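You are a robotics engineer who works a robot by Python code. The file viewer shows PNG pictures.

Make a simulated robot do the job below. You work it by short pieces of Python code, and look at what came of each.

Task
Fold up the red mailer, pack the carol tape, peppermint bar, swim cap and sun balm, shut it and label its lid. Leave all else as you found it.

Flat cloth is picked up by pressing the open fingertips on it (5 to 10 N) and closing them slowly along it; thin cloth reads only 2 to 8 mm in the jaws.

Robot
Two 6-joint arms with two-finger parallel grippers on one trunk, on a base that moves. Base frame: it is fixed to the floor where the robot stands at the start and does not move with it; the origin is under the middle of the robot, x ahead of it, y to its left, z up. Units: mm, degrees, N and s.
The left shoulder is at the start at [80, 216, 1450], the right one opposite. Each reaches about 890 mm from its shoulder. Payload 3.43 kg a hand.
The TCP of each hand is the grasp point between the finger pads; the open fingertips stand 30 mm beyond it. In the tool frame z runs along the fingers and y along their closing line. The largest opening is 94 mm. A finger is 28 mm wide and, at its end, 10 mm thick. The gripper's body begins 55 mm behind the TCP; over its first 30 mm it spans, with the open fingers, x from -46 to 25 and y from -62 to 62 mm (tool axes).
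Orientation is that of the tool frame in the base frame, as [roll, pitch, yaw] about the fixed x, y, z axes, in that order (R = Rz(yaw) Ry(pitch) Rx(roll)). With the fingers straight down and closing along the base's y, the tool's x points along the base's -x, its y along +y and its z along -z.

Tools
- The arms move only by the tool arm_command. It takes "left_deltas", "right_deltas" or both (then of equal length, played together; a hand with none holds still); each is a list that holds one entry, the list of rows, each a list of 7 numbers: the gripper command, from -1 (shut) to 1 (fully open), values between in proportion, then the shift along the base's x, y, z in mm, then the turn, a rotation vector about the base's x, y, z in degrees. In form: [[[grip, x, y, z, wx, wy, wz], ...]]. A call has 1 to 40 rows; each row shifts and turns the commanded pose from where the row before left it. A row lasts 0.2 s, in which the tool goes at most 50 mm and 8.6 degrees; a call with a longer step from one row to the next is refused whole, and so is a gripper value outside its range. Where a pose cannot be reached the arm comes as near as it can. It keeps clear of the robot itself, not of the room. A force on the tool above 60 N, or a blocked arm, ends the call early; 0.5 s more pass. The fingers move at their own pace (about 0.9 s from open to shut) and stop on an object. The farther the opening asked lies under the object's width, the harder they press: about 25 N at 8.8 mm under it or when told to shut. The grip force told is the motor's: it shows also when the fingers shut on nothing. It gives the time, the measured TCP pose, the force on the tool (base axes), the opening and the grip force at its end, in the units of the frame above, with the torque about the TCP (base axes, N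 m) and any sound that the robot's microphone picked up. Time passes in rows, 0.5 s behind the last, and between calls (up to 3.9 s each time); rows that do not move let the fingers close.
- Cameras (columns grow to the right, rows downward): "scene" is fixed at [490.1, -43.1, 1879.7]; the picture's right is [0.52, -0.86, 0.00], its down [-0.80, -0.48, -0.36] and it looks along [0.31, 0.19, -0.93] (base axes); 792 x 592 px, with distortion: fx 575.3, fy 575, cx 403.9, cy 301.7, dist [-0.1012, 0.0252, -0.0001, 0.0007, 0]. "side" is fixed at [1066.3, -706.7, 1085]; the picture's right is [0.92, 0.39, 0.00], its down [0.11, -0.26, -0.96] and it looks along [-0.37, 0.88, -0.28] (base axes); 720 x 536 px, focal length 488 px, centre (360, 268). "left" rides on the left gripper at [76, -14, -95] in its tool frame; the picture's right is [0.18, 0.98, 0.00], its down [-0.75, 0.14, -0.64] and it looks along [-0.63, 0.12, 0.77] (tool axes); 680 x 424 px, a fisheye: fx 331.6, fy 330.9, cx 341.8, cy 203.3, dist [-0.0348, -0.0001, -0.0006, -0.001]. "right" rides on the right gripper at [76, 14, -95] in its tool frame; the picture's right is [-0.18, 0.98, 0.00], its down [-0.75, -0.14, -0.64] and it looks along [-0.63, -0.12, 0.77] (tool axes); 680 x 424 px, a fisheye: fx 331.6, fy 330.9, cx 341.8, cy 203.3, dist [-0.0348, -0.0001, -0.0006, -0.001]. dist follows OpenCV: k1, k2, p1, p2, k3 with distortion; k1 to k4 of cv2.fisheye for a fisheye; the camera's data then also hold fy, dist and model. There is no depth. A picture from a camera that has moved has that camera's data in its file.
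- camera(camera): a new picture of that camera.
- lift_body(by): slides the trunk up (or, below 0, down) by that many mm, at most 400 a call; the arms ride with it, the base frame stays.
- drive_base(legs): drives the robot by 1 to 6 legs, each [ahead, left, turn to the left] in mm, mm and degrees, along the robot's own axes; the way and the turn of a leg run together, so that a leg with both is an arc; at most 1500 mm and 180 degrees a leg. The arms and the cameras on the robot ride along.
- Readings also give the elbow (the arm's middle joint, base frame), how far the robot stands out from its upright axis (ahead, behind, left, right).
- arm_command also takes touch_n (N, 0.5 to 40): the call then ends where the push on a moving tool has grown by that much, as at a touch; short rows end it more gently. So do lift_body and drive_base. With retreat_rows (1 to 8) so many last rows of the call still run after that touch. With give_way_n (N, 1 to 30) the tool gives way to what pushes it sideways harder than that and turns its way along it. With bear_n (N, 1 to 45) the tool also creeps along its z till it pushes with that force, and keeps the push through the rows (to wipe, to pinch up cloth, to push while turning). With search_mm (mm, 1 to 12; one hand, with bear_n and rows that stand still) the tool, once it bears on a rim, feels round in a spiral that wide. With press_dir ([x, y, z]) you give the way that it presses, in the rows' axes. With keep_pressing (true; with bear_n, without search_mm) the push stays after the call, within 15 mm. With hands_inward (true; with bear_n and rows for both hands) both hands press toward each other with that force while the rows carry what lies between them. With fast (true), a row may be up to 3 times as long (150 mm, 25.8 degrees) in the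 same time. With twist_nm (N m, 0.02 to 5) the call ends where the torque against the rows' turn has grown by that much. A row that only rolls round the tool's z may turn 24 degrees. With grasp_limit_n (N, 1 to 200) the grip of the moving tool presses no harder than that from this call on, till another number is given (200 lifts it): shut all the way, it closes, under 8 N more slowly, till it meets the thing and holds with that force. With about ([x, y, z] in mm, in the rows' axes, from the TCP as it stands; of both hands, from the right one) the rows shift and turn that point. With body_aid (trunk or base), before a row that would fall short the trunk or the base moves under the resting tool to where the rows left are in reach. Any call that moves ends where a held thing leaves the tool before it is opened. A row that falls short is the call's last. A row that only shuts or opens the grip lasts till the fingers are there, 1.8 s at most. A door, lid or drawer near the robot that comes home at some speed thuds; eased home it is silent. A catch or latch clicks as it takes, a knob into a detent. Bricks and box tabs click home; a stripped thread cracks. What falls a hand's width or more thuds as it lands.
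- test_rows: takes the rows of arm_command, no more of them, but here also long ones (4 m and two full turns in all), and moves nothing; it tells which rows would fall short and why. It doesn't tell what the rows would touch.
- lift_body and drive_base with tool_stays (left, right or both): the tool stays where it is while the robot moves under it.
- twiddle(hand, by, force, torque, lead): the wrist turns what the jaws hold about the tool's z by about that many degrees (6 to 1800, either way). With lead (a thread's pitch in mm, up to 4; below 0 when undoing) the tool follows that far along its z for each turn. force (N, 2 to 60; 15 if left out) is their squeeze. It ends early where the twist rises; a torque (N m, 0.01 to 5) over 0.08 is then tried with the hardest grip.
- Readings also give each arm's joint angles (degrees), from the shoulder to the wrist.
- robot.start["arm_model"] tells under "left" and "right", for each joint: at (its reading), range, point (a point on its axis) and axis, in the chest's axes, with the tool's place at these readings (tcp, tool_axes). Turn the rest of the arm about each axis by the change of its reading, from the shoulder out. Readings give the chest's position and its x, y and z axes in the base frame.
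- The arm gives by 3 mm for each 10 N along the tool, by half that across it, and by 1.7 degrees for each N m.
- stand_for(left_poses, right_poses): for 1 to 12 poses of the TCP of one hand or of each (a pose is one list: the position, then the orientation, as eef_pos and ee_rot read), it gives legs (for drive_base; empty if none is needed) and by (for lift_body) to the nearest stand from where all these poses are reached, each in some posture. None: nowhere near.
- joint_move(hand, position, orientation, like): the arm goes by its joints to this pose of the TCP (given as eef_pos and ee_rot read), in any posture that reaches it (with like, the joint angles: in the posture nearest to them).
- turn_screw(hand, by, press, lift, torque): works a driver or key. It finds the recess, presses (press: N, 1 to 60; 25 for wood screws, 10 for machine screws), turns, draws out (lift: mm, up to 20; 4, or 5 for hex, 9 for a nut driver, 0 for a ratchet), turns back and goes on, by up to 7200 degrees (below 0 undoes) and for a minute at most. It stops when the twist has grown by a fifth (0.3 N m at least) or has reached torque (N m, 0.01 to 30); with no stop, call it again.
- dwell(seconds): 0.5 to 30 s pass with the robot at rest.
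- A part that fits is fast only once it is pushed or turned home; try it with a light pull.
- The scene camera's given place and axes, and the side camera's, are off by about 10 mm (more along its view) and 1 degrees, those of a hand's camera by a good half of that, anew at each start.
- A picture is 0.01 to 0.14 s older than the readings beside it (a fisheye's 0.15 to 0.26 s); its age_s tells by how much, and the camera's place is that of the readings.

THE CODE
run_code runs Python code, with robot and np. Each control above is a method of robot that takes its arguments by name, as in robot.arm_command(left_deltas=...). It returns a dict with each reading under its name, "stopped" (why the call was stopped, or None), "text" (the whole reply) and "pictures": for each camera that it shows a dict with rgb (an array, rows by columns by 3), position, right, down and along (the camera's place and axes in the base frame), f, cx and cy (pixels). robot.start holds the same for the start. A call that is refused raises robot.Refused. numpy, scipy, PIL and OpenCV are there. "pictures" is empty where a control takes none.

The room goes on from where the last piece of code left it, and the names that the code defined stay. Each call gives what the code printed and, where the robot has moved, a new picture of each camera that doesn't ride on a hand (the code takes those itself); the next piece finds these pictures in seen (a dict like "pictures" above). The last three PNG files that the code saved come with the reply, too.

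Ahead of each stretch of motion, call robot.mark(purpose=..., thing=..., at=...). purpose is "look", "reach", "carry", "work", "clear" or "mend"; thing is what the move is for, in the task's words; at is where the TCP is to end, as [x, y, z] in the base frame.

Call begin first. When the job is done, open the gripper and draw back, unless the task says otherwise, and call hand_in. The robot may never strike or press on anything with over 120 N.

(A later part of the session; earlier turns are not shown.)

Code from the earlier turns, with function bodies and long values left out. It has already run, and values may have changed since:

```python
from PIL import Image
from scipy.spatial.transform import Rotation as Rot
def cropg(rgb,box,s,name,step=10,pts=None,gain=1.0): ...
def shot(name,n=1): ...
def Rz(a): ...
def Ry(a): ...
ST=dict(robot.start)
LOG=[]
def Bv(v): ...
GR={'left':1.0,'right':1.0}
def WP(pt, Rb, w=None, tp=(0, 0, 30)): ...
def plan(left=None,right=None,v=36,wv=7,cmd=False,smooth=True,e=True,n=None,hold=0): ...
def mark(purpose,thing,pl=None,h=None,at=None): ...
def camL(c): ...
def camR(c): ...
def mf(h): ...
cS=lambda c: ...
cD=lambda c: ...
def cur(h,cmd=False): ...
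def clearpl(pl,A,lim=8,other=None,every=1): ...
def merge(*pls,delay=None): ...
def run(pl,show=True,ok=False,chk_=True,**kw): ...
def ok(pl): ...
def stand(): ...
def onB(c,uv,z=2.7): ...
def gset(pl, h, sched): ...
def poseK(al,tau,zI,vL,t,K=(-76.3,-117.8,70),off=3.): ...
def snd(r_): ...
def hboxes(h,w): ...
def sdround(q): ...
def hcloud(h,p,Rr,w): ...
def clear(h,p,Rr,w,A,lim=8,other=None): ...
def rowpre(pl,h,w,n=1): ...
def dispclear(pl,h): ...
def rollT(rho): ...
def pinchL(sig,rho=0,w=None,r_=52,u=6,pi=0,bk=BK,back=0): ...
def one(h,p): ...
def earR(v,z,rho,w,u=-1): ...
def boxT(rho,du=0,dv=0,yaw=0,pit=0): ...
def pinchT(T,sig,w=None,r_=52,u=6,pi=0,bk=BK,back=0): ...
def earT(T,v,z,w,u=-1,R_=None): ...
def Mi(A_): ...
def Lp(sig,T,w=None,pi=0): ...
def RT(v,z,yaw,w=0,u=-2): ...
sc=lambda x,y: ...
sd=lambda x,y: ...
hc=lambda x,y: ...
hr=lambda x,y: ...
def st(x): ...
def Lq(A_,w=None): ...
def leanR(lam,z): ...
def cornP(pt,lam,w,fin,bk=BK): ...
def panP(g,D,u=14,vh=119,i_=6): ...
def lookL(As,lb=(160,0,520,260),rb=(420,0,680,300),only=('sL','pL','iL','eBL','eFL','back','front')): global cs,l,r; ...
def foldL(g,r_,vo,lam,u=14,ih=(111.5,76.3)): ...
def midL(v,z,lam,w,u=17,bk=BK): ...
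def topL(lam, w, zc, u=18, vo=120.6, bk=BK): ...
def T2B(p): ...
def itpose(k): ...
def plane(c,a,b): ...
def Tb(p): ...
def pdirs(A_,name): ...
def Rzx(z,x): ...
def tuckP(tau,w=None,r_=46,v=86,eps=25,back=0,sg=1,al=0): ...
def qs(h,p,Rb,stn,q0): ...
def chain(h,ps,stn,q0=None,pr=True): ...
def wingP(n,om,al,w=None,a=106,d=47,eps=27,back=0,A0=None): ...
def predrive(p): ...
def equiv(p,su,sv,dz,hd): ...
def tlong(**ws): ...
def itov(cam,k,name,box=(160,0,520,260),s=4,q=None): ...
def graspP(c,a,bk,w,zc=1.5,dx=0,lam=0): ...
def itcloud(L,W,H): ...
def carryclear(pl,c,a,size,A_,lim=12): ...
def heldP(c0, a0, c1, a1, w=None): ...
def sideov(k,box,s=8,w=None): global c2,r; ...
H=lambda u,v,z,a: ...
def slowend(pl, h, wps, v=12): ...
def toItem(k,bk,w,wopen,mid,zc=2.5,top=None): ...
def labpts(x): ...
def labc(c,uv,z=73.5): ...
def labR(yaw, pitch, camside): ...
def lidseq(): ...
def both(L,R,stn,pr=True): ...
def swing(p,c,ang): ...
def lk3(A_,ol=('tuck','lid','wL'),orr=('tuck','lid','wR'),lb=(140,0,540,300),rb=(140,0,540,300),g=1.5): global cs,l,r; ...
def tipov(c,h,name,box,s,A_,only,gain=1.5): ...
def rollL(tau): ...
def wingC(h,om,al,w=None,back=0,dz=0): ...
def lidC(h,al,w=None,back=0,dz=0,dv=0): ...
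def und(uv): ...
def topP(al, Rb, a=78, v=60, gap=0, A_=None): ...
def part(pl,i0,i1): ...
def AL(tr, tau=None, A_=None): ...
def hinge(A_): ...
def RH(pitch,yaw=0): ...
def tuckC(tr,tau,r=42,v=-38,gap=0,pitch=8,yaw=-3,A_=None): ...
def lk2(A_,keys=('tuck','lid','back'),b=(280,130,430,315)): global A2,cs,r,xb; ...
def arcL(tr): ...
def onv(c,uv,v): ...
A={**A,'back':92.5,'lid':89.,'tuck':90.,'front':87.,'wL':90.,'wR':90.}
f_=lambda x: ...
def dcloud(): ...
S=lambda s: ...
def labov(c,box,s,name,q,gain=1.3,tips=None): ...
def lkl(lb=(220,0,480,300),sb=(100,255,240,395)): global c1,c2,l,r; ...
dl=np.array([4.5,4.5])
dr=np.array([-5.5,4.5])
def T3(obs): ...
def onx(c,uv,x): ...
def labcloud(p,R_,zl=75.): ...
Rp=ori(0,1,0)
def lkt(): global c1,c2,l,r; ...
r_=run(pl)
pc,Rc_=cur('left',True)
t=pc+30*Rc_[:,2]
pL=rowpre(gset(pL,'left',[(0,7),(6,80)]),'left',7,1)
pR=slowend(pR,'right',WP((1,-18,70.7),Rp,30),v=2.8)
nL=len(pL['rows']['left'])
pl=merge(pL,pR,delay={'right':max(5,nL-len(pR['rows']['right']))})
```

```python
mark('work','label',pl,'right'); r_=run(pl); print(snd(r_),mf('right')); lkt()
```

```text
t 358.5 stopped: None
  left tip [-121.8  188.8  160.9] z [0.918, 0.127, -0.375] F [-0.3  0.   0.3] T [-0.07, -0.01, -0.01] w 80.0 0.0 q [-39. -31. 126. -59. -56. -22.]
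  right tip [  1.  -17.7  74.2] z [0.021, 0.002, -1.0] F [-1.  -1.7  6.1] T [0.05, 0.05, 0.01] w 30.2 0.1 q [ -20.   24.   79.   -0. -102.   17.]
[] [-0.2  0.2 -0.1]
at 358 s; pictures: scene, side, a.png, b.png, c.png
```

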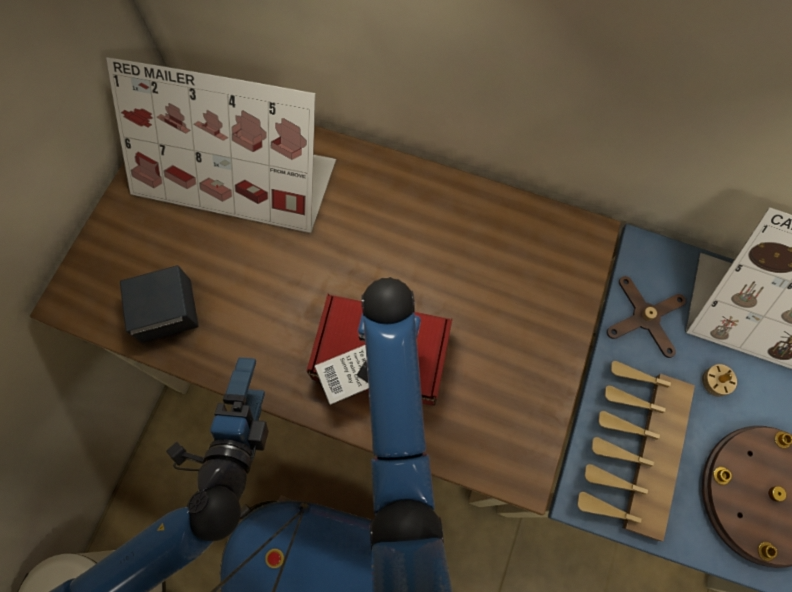

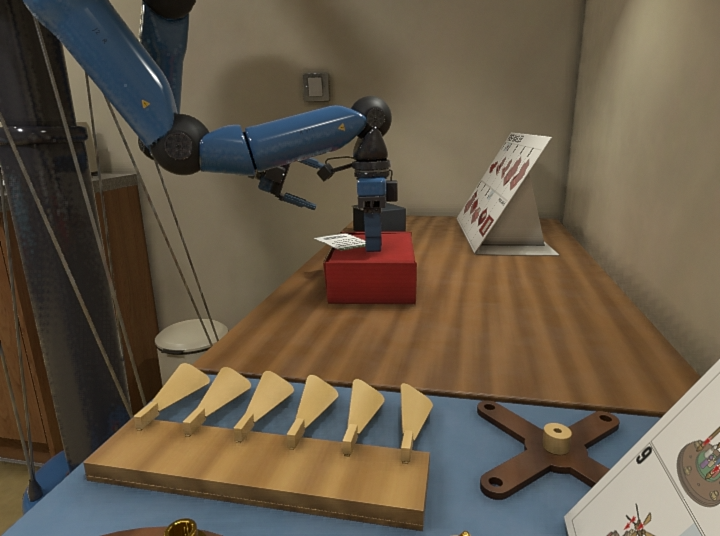

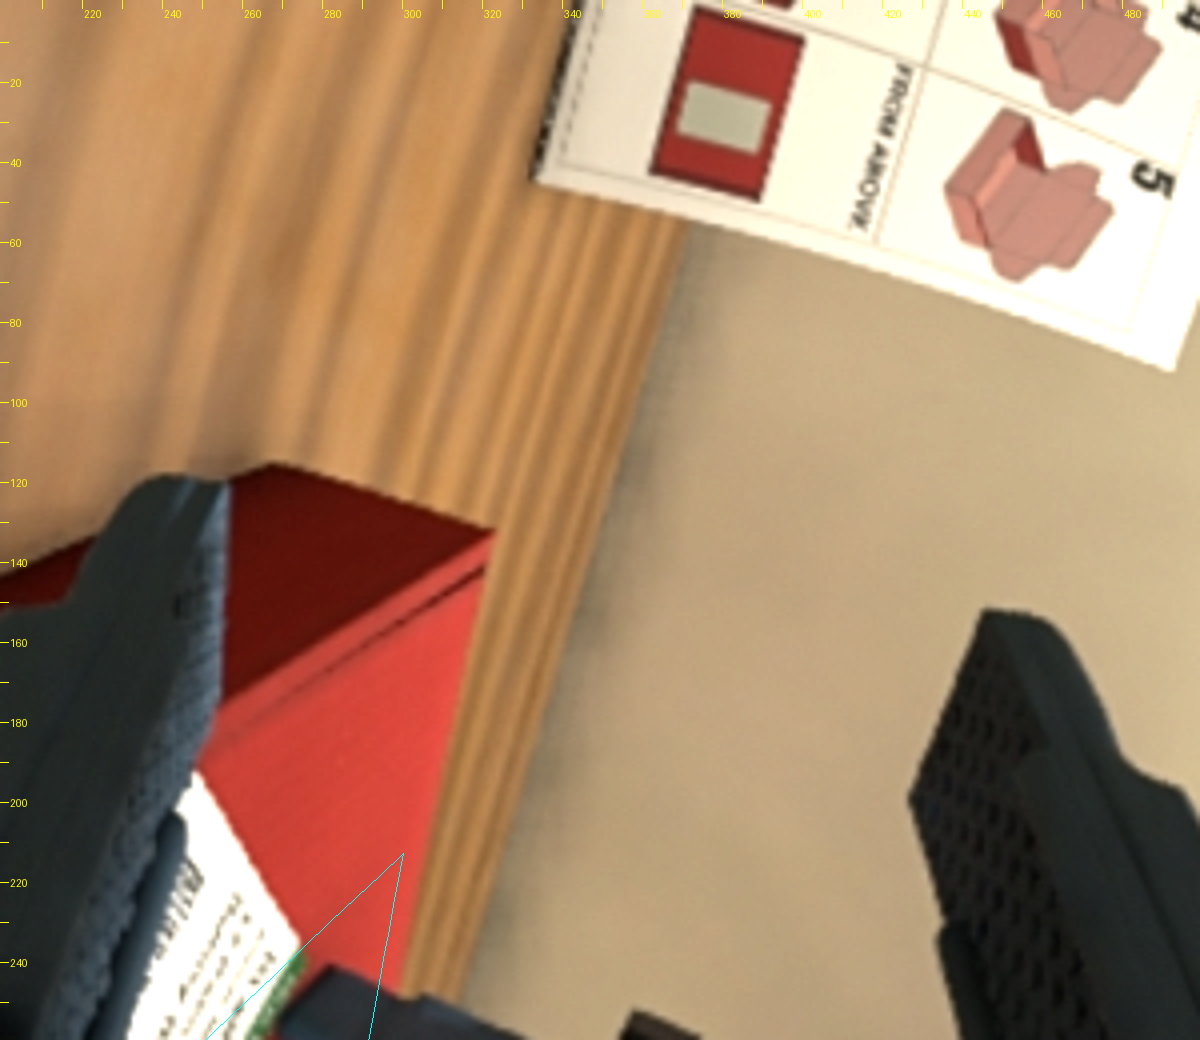

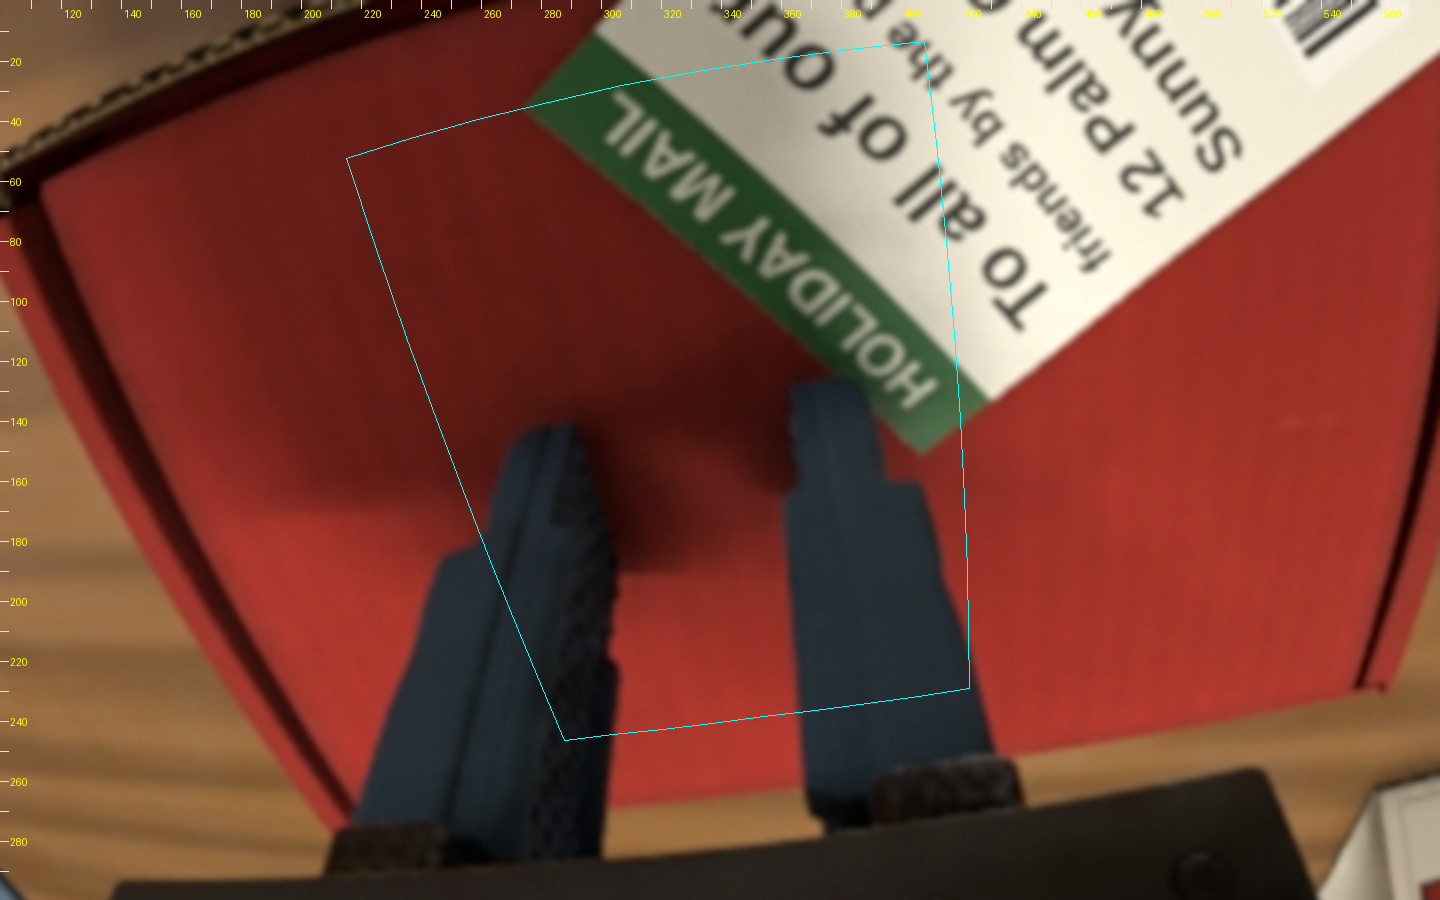

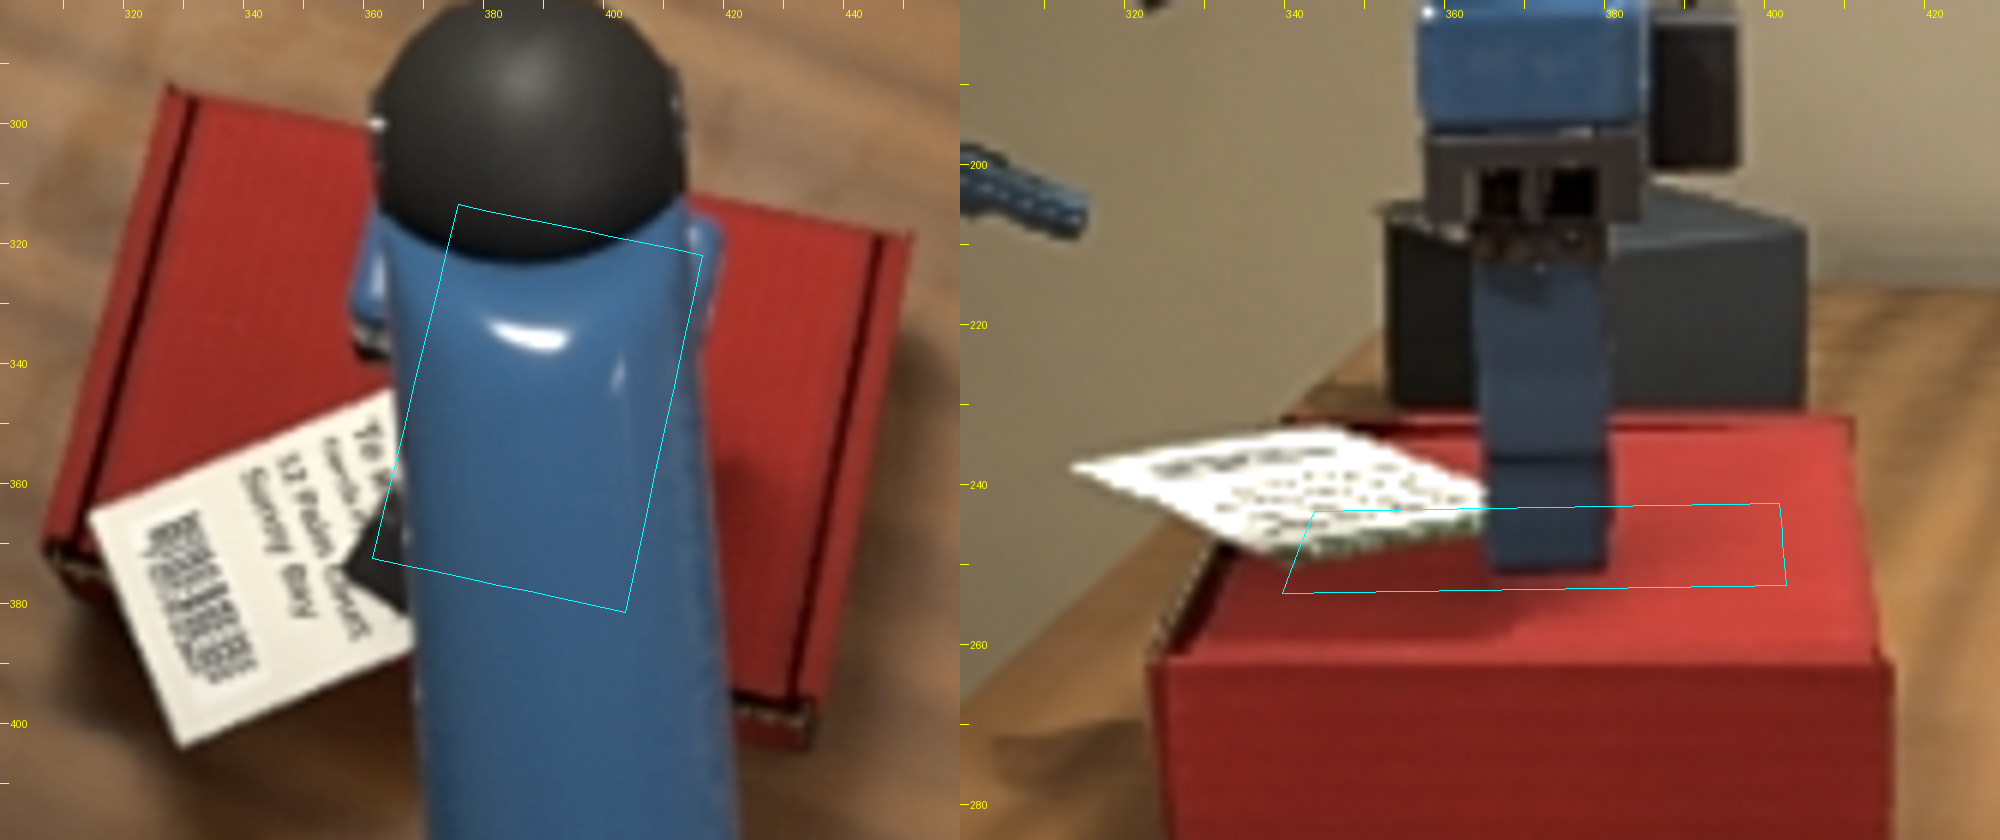

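```python
print(LOG[-1]['text'][:1500])
l=camL(shot('left',3)); r=camR(shot('right',3)); c1=cS(shot('scene',5)); c2=cD(shot('side',5))
cropg(c1['rgb'],(295,325,385,415),13,'a.png',gain=1.1,step=5); cropg(c2['rgb'],(305,222,395,268),16,'b.png',gain=1.0,step=5); a=np.array(cropg(l['rgb'],(120,130,340,400),4,'c.png',gain=1.2)); b=np.array(cropg(r['rgb'],(340,90,440,190),10.8,'c.png',gain=1.3,step=5)); Image.fromarray(np.hstack([a,b[:len(a)]])).save('c.png')
```

```text
t: 358.5
left_eef_pos: [523.7, 260.1, 951.6]
left_ee_rot: [112.0, 0.1, 117.4]
left_ft_force: [-0.3, -0.1, 0.3]
left_wrist_torque: [-0.06, -0.03, -0.01]
left_grip_width: 80.0
left_grip_force: 0.0
left_joint angles: [-39.0, -31.3, 0.0, 126.1, -59.1, -55.7, -22.5]
left_elbow: [61.5, 295.6, 1038.5]
right_eef_pos: [732.6, 119.0, 883.7]
right_ee_rot: [179.9, 1.2, -160.3]
right_ft_force: [-0.4, -1.9, 6.1]
right_wrist_torque: [0.03, 0.06, 0.01]
right_grip_width: 30.2
right_grip_force: 0.1
right_joint angles: [-20.0, 24.3, 0.0, 78.8, -0.2, -102.1, 16.6]
right_elbow: [476.3, -69.3, 1053.5]
left joints allow a turn about the tool's z of: [150.0, -190.0]
right joints allow a turn about the tool's z of: [150.0, -180.0]
trunk travel left (down, up): [-699.0, 141.0]
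robot x, y, heading: [188.3, 7.1, 16.3]
stands out: [600.0, 378.0, 388.0, 370.0]
chest position: [189.0, 5.5, 1367.0]
chest axes: [[0.9594, 0.282, 0.0007], [-0.282, 0.9594, 0.0001], [-0.0007, -0.0003, 1.0]]
at 358 s; pictures: a.png, b.png, c.png
```

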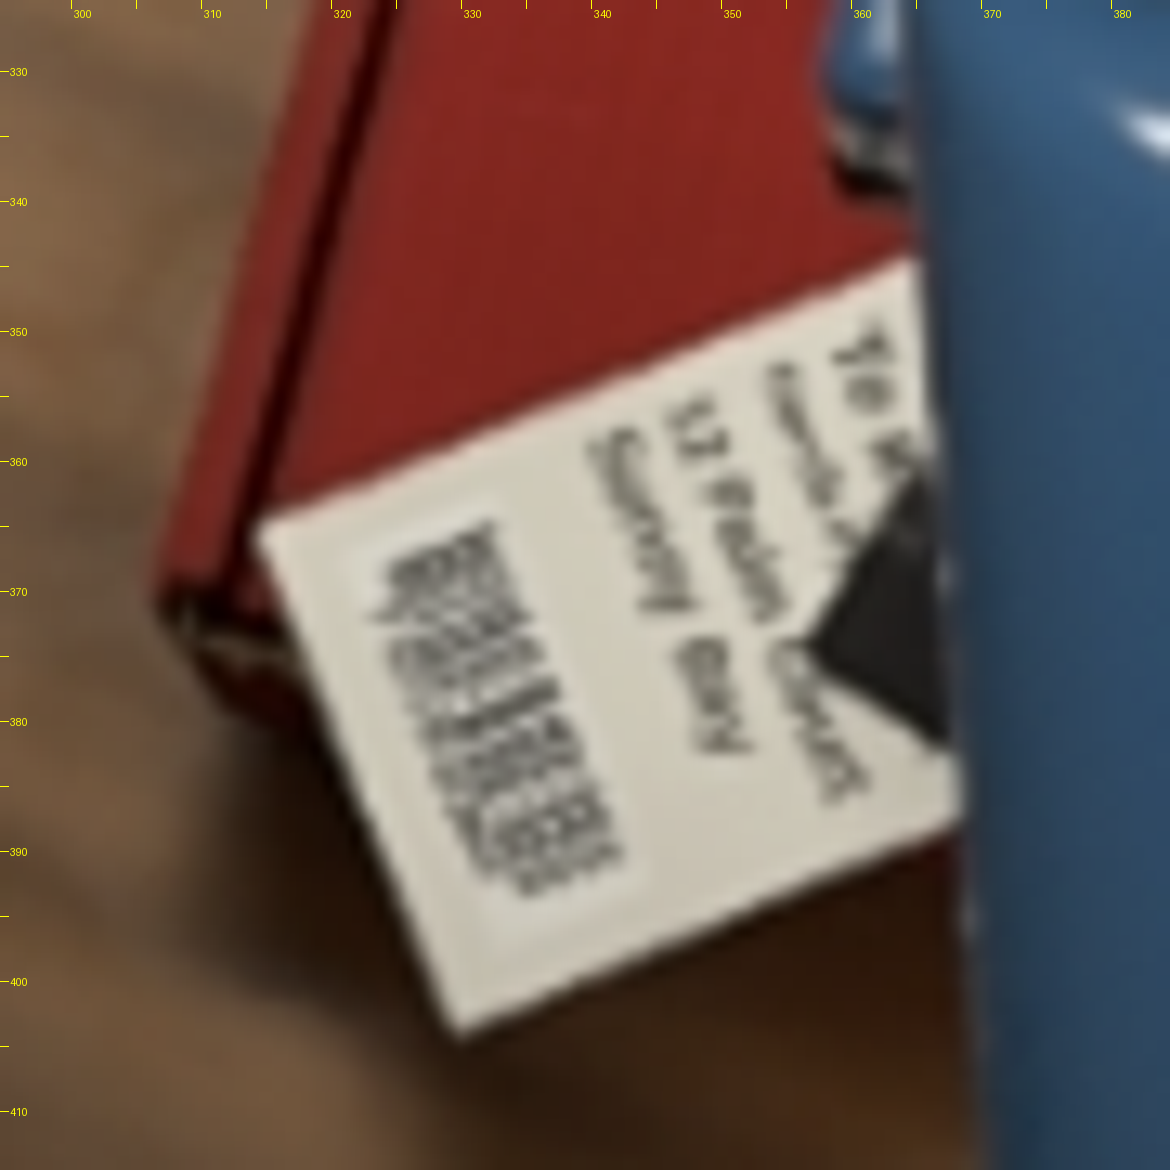

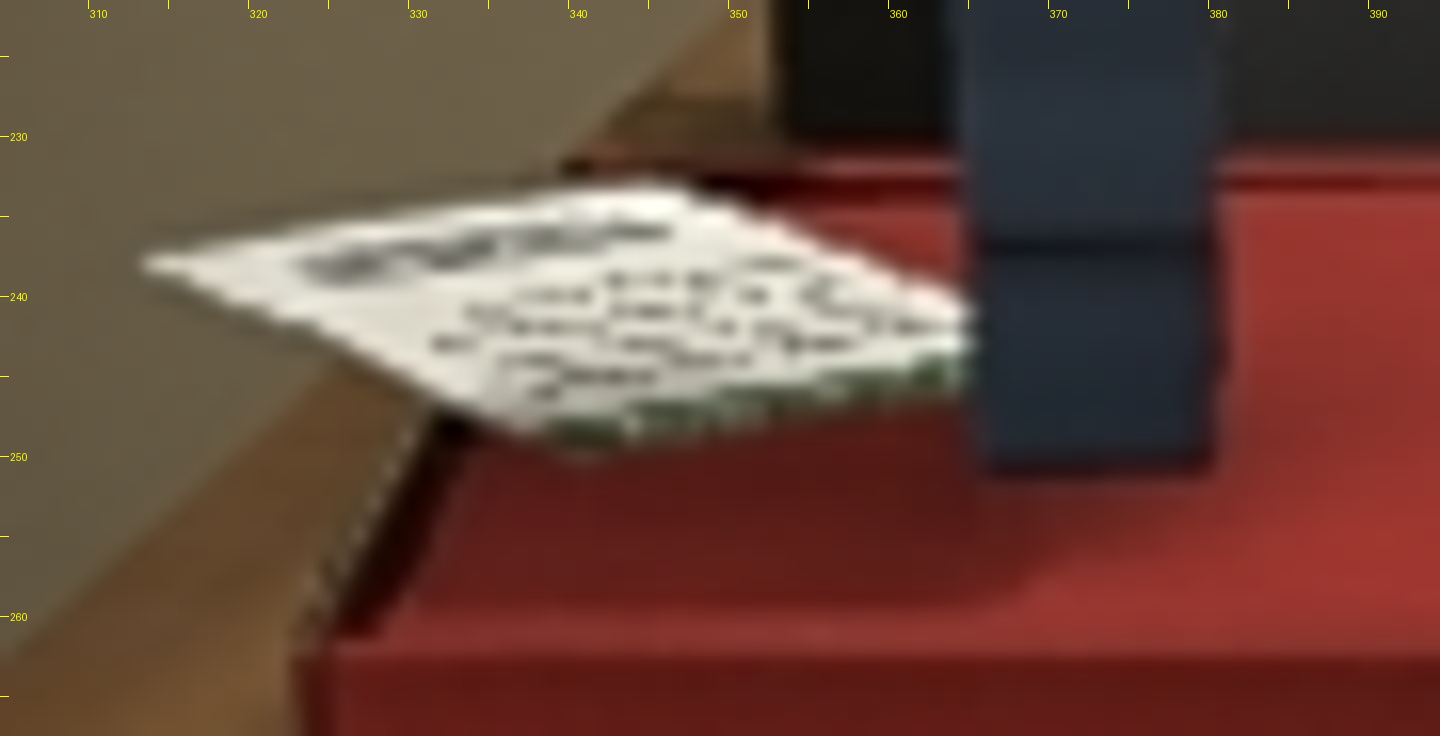

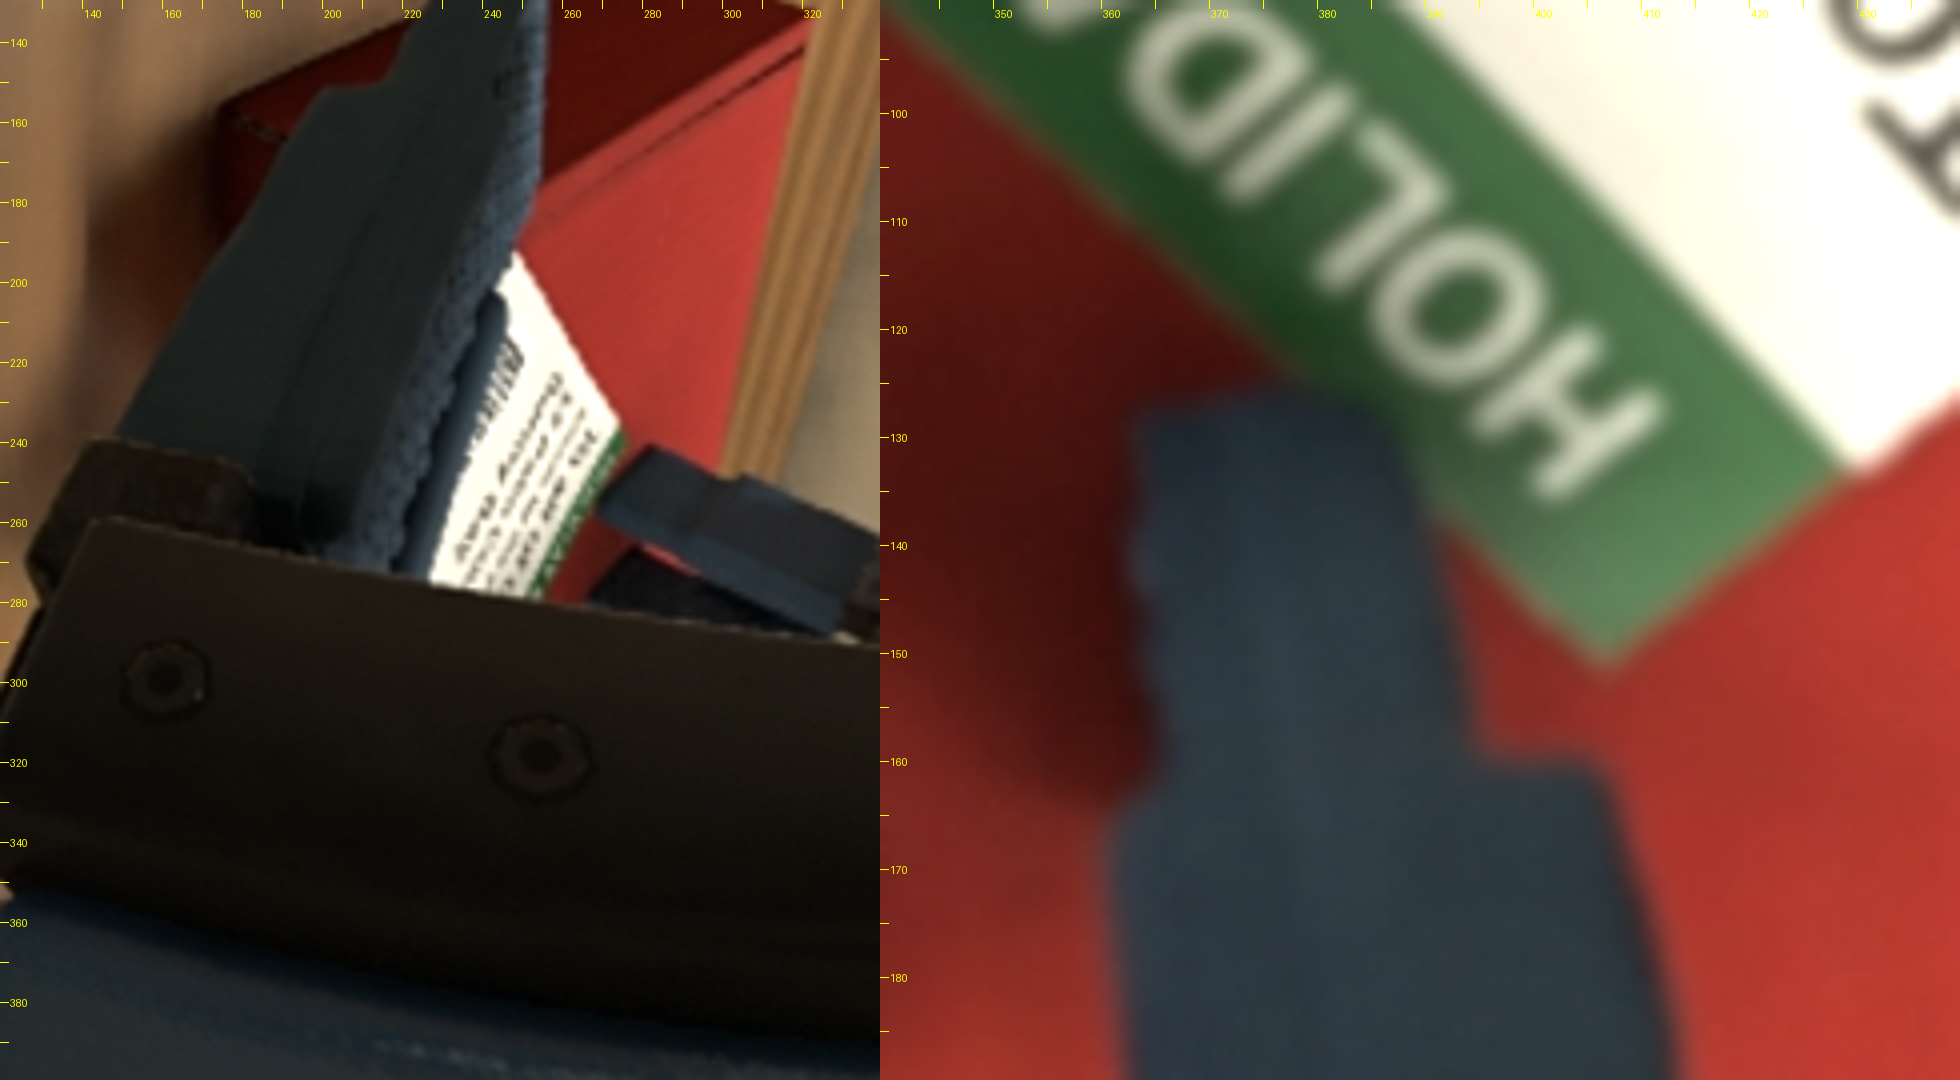

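```python
l=camL(shot('left',3)); r=camR(shot('right',3)); c1=cS(shot('scene',4)); c2=cD(shot('side',4))
a=np.array(cropg(c1['rgb'],(280,300,420,440),7,'a.png',gain=1.3)); b=np.array(cropg(c2['rgb'],(290,190,410,290),8,'b.png',gain=1.3))
H=max(a.shape[0],b.shape[0]); pad=lambda x:np.pad(x,((0,H-x.shape[0]),(0,0),(0,0)))
Image.fromarray(np.hstack([pad(a),pad(b)])).save('a.png')
cropg(l['rgb'],(0,0,680,424),2.5,'b.png',step=20,gain=1.4); cropg(r['rgb'],(0,0,680,424),2.5,'c.png',step=20,gain=1.1)
print(dl,dr)
```

```text
[4.5 4.5] [-5.5  4.5]
at 358 s; pictures: a.png, b.png, c.png
```

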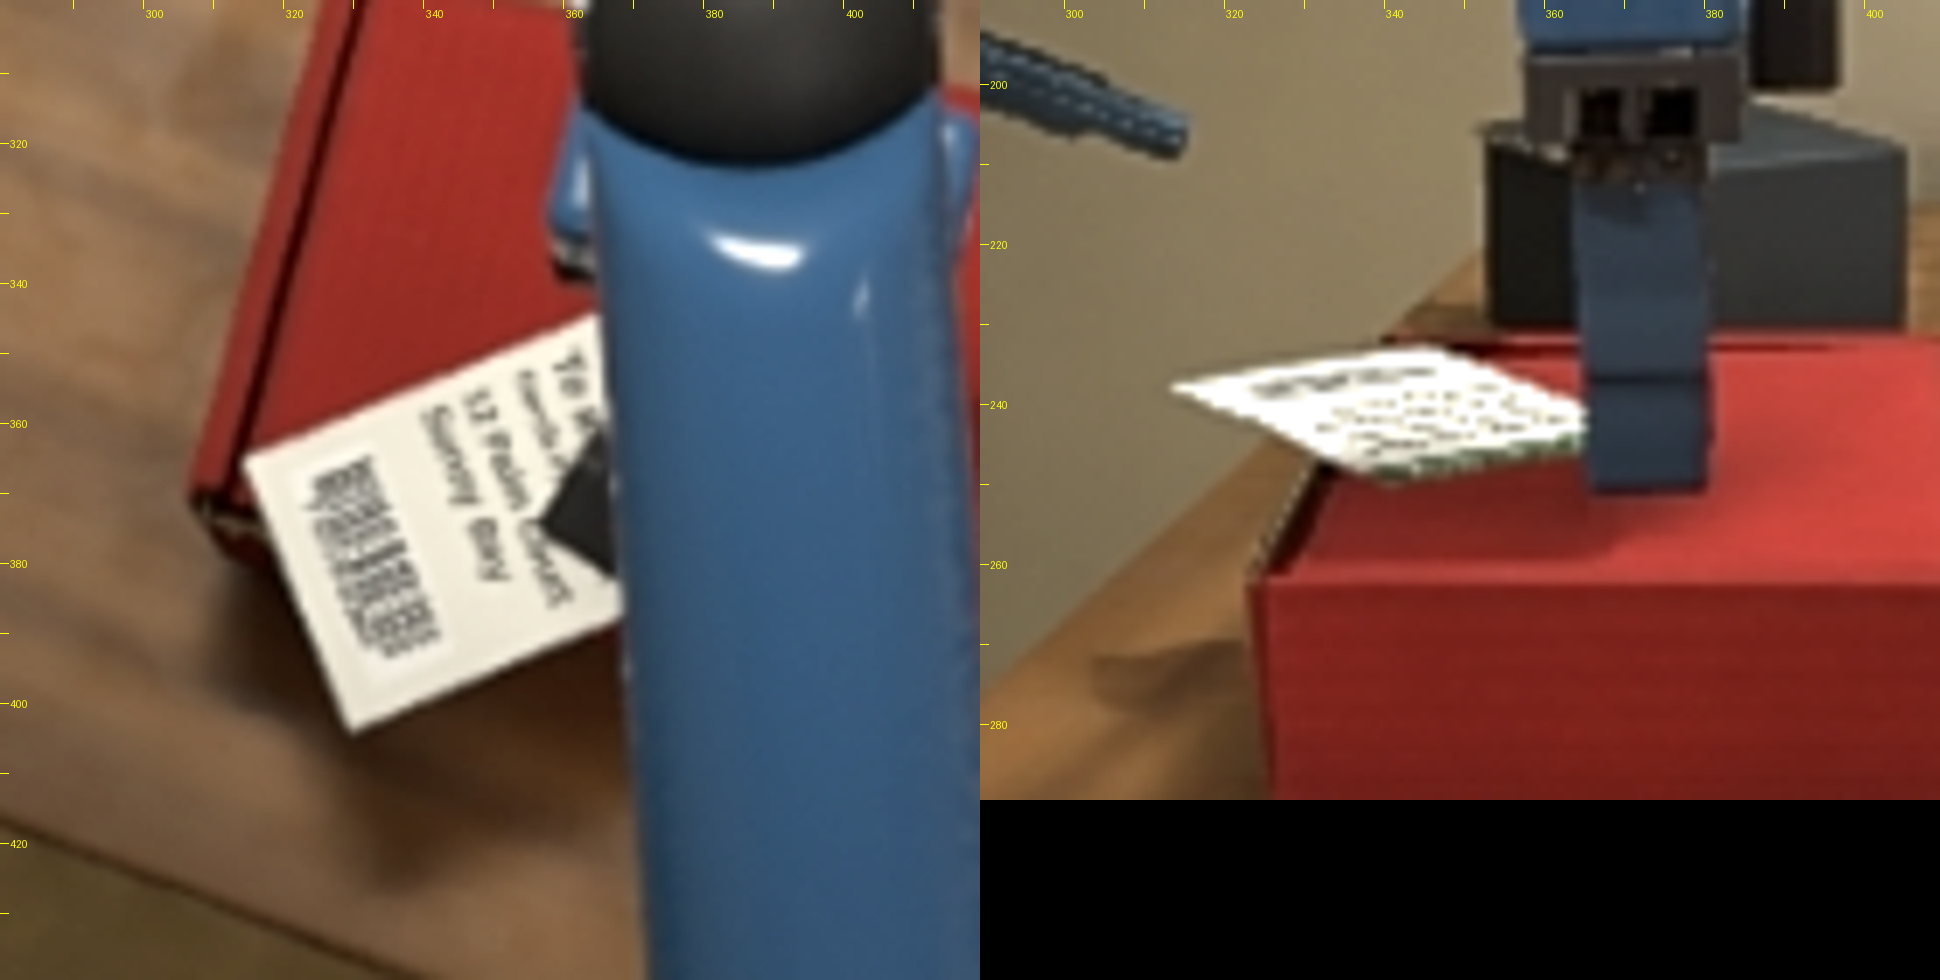

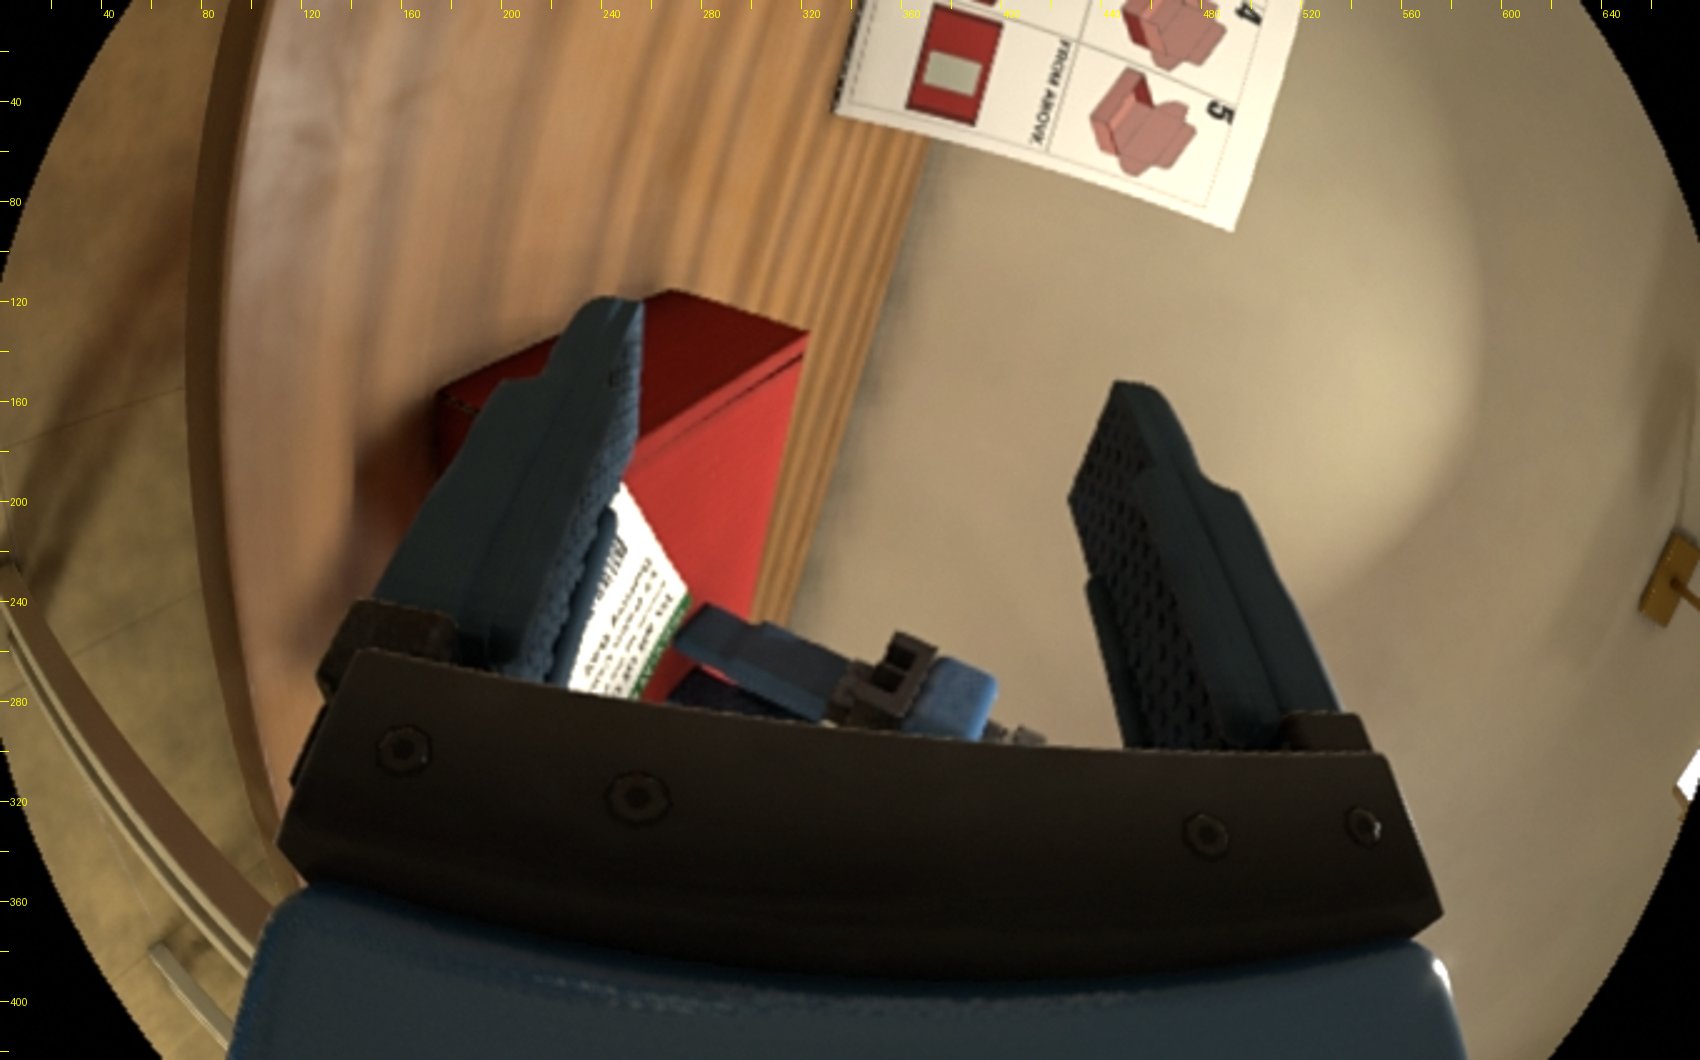

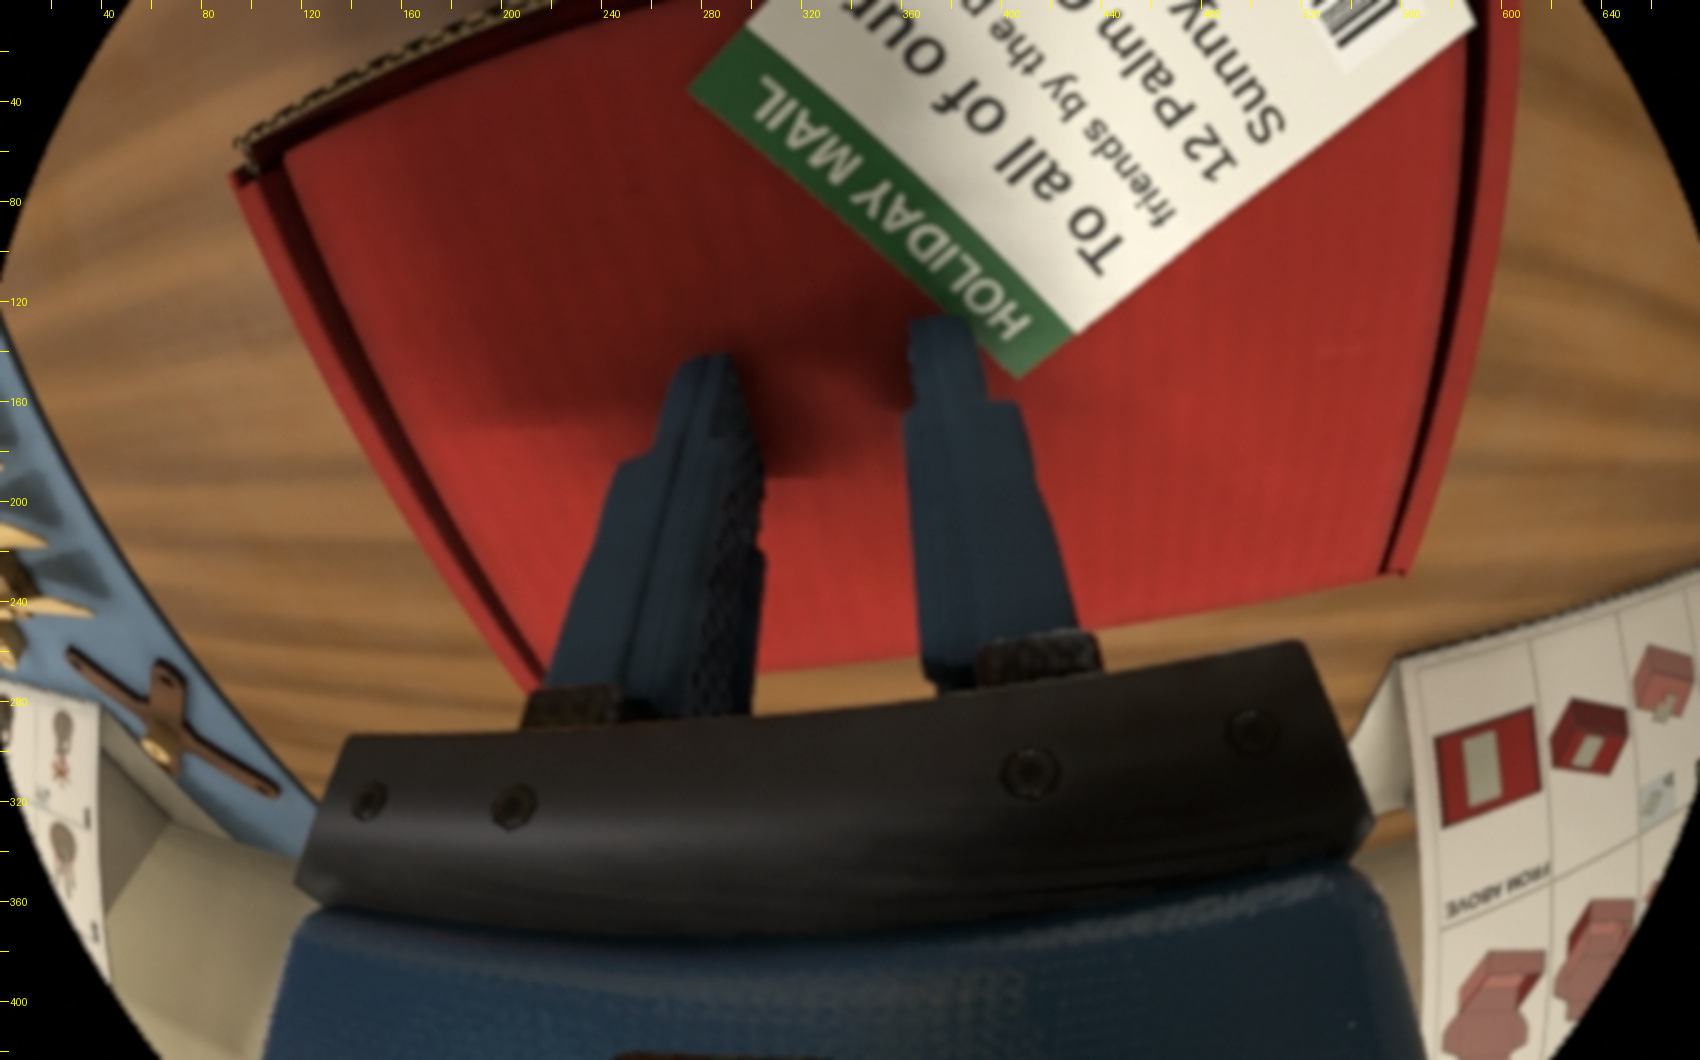

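```python
dl_=np.array(dl);dr_=np.array(dr)
print('NL',T3([(c1,(314.3,365)),(c2,(346,233))]),T3([(c1,(314.3,365)),(c2,(346,233)),(r,np.array((590,11))-dr_*.7)]))
print('NR',T3([(c1,(329.7,404.5)),(c2,(313,238))]))
print('FL',T3([(r,np.array((406.5,151.5))-dr_),(l,np.array((277,238))-dl_*.5)]))
print('FR',T3([(r,np.array((275,35))-dr_),(c2,(341.5,250))]))
for z in(73,75,77,80):
    print(z,'NL',onB(c1,(314.3,365),z).round(1),onB(r,np.array((590,11))-dr_*.7,z).round(1),'NR',onB(c1,(329.7,404.5),z).round(1),'FL',onB(r,np.array((406.5,151.5))-dr_,z).round(1),'FR',onB(r,np.array((275,35))-dr_,z).round(1))
# box corners for reference
print('box FL top',T3([(c1,(307,370)),(c2,(339.5,231))]))
print(ST['right_ft_force'],ST['left_joint angles'],ST['right_joint angles'])
```

```text
NL (array([-63.2, 108.9,  74.1]), [[0.0, -0.4], [-0.3, 0.1]]) (array([-64. , 110. ,  74.8]), [[-0.7, -0.2], [-0.6, -0.3], [-3.5, 1.9]])
NR (array([-127.5,   63.4,   74. ]), [[-0.0, -0.3], [-0.2, 0.1]])
FL (array([ 3.5, 17.7, 71. ]), [[-0.6, -0.8], [0.3, -0.2]])
FR (array([-59.5, -27.9,  72.3]), [[0.7, 1.9], [-0.4, 0.1]])
73 NL [-63.7 108.9  73. ] [-65.2 114.   73. ] NR [-127.8   63.4   73. ] FL [ 2.7 17.7 73. ] FR [-60.4 -27.9  73. ]
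75 NL [-64.1 108.5  75. ] [-65.4 112.2  75. ] NR [-128.1   63.1   75. ] FL [ 1.4 17.4 75. ] FR [-60.7 -27.5  75. ]
77 NL [-64.6 108.1  77. ] [-65.6 110.4  77. ] NR [-128.4   62.8   77. ] FL [ 0.2 17.1 77. ] FR [-61. -27.  77.]
80 NL [-65.2 107.5  80. ] [-65.9 107.7  80. ] NR [-128.9   62.3   80. ] FL [-1.8 16.6 80. ] FR [-61.5 -26.4  80. ]
box FL top (array([-76.9, 118.6,  76.7]), [[-0.0, 0.3], [0.3, -0.0]])
[-0.4, -1.9, 6.1] [-39.0, -31.3, 0.0, 126.1, -59.1, -55.7, -22.5] [-20.0, 24.3, 0.0, 78.8, -0.2, -102.1, 16.6]
at 358 s; pictures: none, as the robot has not moved
```

```python
NL,NR,FL_,FR_=np.array([-63.5,109,74.]),np.array([-127.7,63.4,74.]),np.array([2.5,17.6,73.]),np.array([-60.5,-27.9,73.])
ya=-54.; ax=Rz(ya)@[1.,0,0]; lf=Rz(ya)@[0,1.,0]
def RH(yaw,pitch,dlt): return Rz(yaw)@Ry(pitch)@labR(dlt,0,1)
def lerp(a,b,n):
    rv=Rot.from_matrix(b[1]@a[1].T).as_rotvec(); return [(a[0]+(b[0]-a[0])*s,Rot.from_rotvec(rv*s).as_matrix()@a[1],None) for s in np.linspace(0,1,n+1)[1:]]
print(stand())
for dlt in(0,12,24,36):
    Rk=RH(ya,8,dlt); tk=NR+19*ax+17*lf+(0,0,8)
    p0=(*cur('left',True),None); pre=WP(tk-45*Rk[:,2],Rk); pk=WP(tk,Rk); up=WP(tk+(0,0,45),Rk)
    Rl=RH(0,9,dlt); tl=np.array([-59+19+2.5,-56.7+17,90.5]); lay=WP(tl,Rl); ab=WP(tl+(0,0,35),Rl); out=WP(tl-60*Rl[:,2]+(0,0,11),Rl)
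    print('delta',dlt,tk.round(0))
    q=chain('left',lerp(p0,pre,6)+[pk],(*stand(),0)); chain('left',[up]+lerp(up,ab,5)+[lay,out],(*stand(),0),q)
```

```text
(np.float64(-549.8894985901572), np.float64(56.79459973447552), np.float64(1367.3607034557283))
delta 0 [-103.   58.   82.]
   left [-35, -33, 123, -56, -38, -27] [-26, -34, 120, -43, -19, -43] [-17, -33, 115, 42, -10, -131] [-8, -30, 111, 79, -25, -172]!3 [-3, -26, 108, 77, -40, -172]!19 [0, -22, 105, 75, -53, -172]!36 [-9, -18, 100, 76, -44, -172]!31
   left [-7, -19, 105, 78, -46, -172]!15 [-20, -19, 104, 79, -23, -172]!5 [-33, -17, 101, -16, -2, -74] [-44, -13, 98, -80, -23, -7] [-52, -5, 91, -82, -41, -3] [-57, 3, 81, -83, -57, 0] [-57, 5, 73, -87, -56, 9] [-66, -1, 83, -83, -65, 4]
delta 12 [-103.   58.   82.]
   left [-38, -32, 123, -59, -42, -24] [-34, -33, 119, -60, -28, -25] [-28, -33, 115, -56, -12, -31] [-21, -32, 111, -104, 4, 14] [-15, -30, 106, -79, 19, -16] [-10, -27, 100, -78, 32, -21] [-17, -21, 95, -75, 26, -22]
   left [-17, -23, 105, -92, 25, -4] [-32, -21, 104, -47, -1, -44] [-44, -16, 100, -83, -24, -6] [-53, -8, 94, -83, -43, -4] [-58, 0, 84, -83, -59, -1] [-60, 11, 72, -83, -72, 3] [-60, 13, 62, -86, -71, 11] [-68, 9, 71, -83, -79, 6]
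delta 24 [-103.   58.   82.]
   left [-41, -31, 122, -62, -47, -21] [-41, -32, 118, -67, -38, -17] [-39, -32, 114, -74, -28, -11] [-37, -32, 110, -87, -19, -1] [-34, -31, 106, -116, -12, 27] [-32, -29, 101, -164, -11, 71]!2 [-32, -22, 96, -164, -9, 71]!2
   left [-31, -24, 106, -145, -2, 52] [-44, -19, 102, -87, -25, -3] [-53, -12, 96, -85, -45, -3] [-58, -2, 87, -84, -60, -2] [-61, 8, 75, -84, -73, 1] [-62, 20, 58, -83, -84, 8] [-62, 24, 46, -84, -83, 16] [-69, 21, 53, -81, -91, 12]
delta 36 [-103.   58.   82.]
   left [-44, -30, 121, -64, -51, -19] [-46, -30, 117, -70, -47, -13] [-48, -30, 113, -77, -43, -6] [-50, -29, 108, -85, -40, 0] [-51, -28, 103, -94, -37, 8] [-52, -26, 98, -105, -35, 17] [-45, -20, 94, -108, -28, 19]
   left [-45, -22, 104, -93, -27, 2] [-54, -15, 98, -87, -46, -2] [-59, -5, 90, -85, -62, -2] [-61, 5, 78, -85, -75, 0] [-62, 17, 62, -83, -86, 5] [-61, 33, 35, -80, -95, 17] [-61, 42, 12, -79, -91, 31]!7 [-68, 44, 12, -76, -97, 30]!4
at 358 s; pictures: none, as the robot has not moved
```

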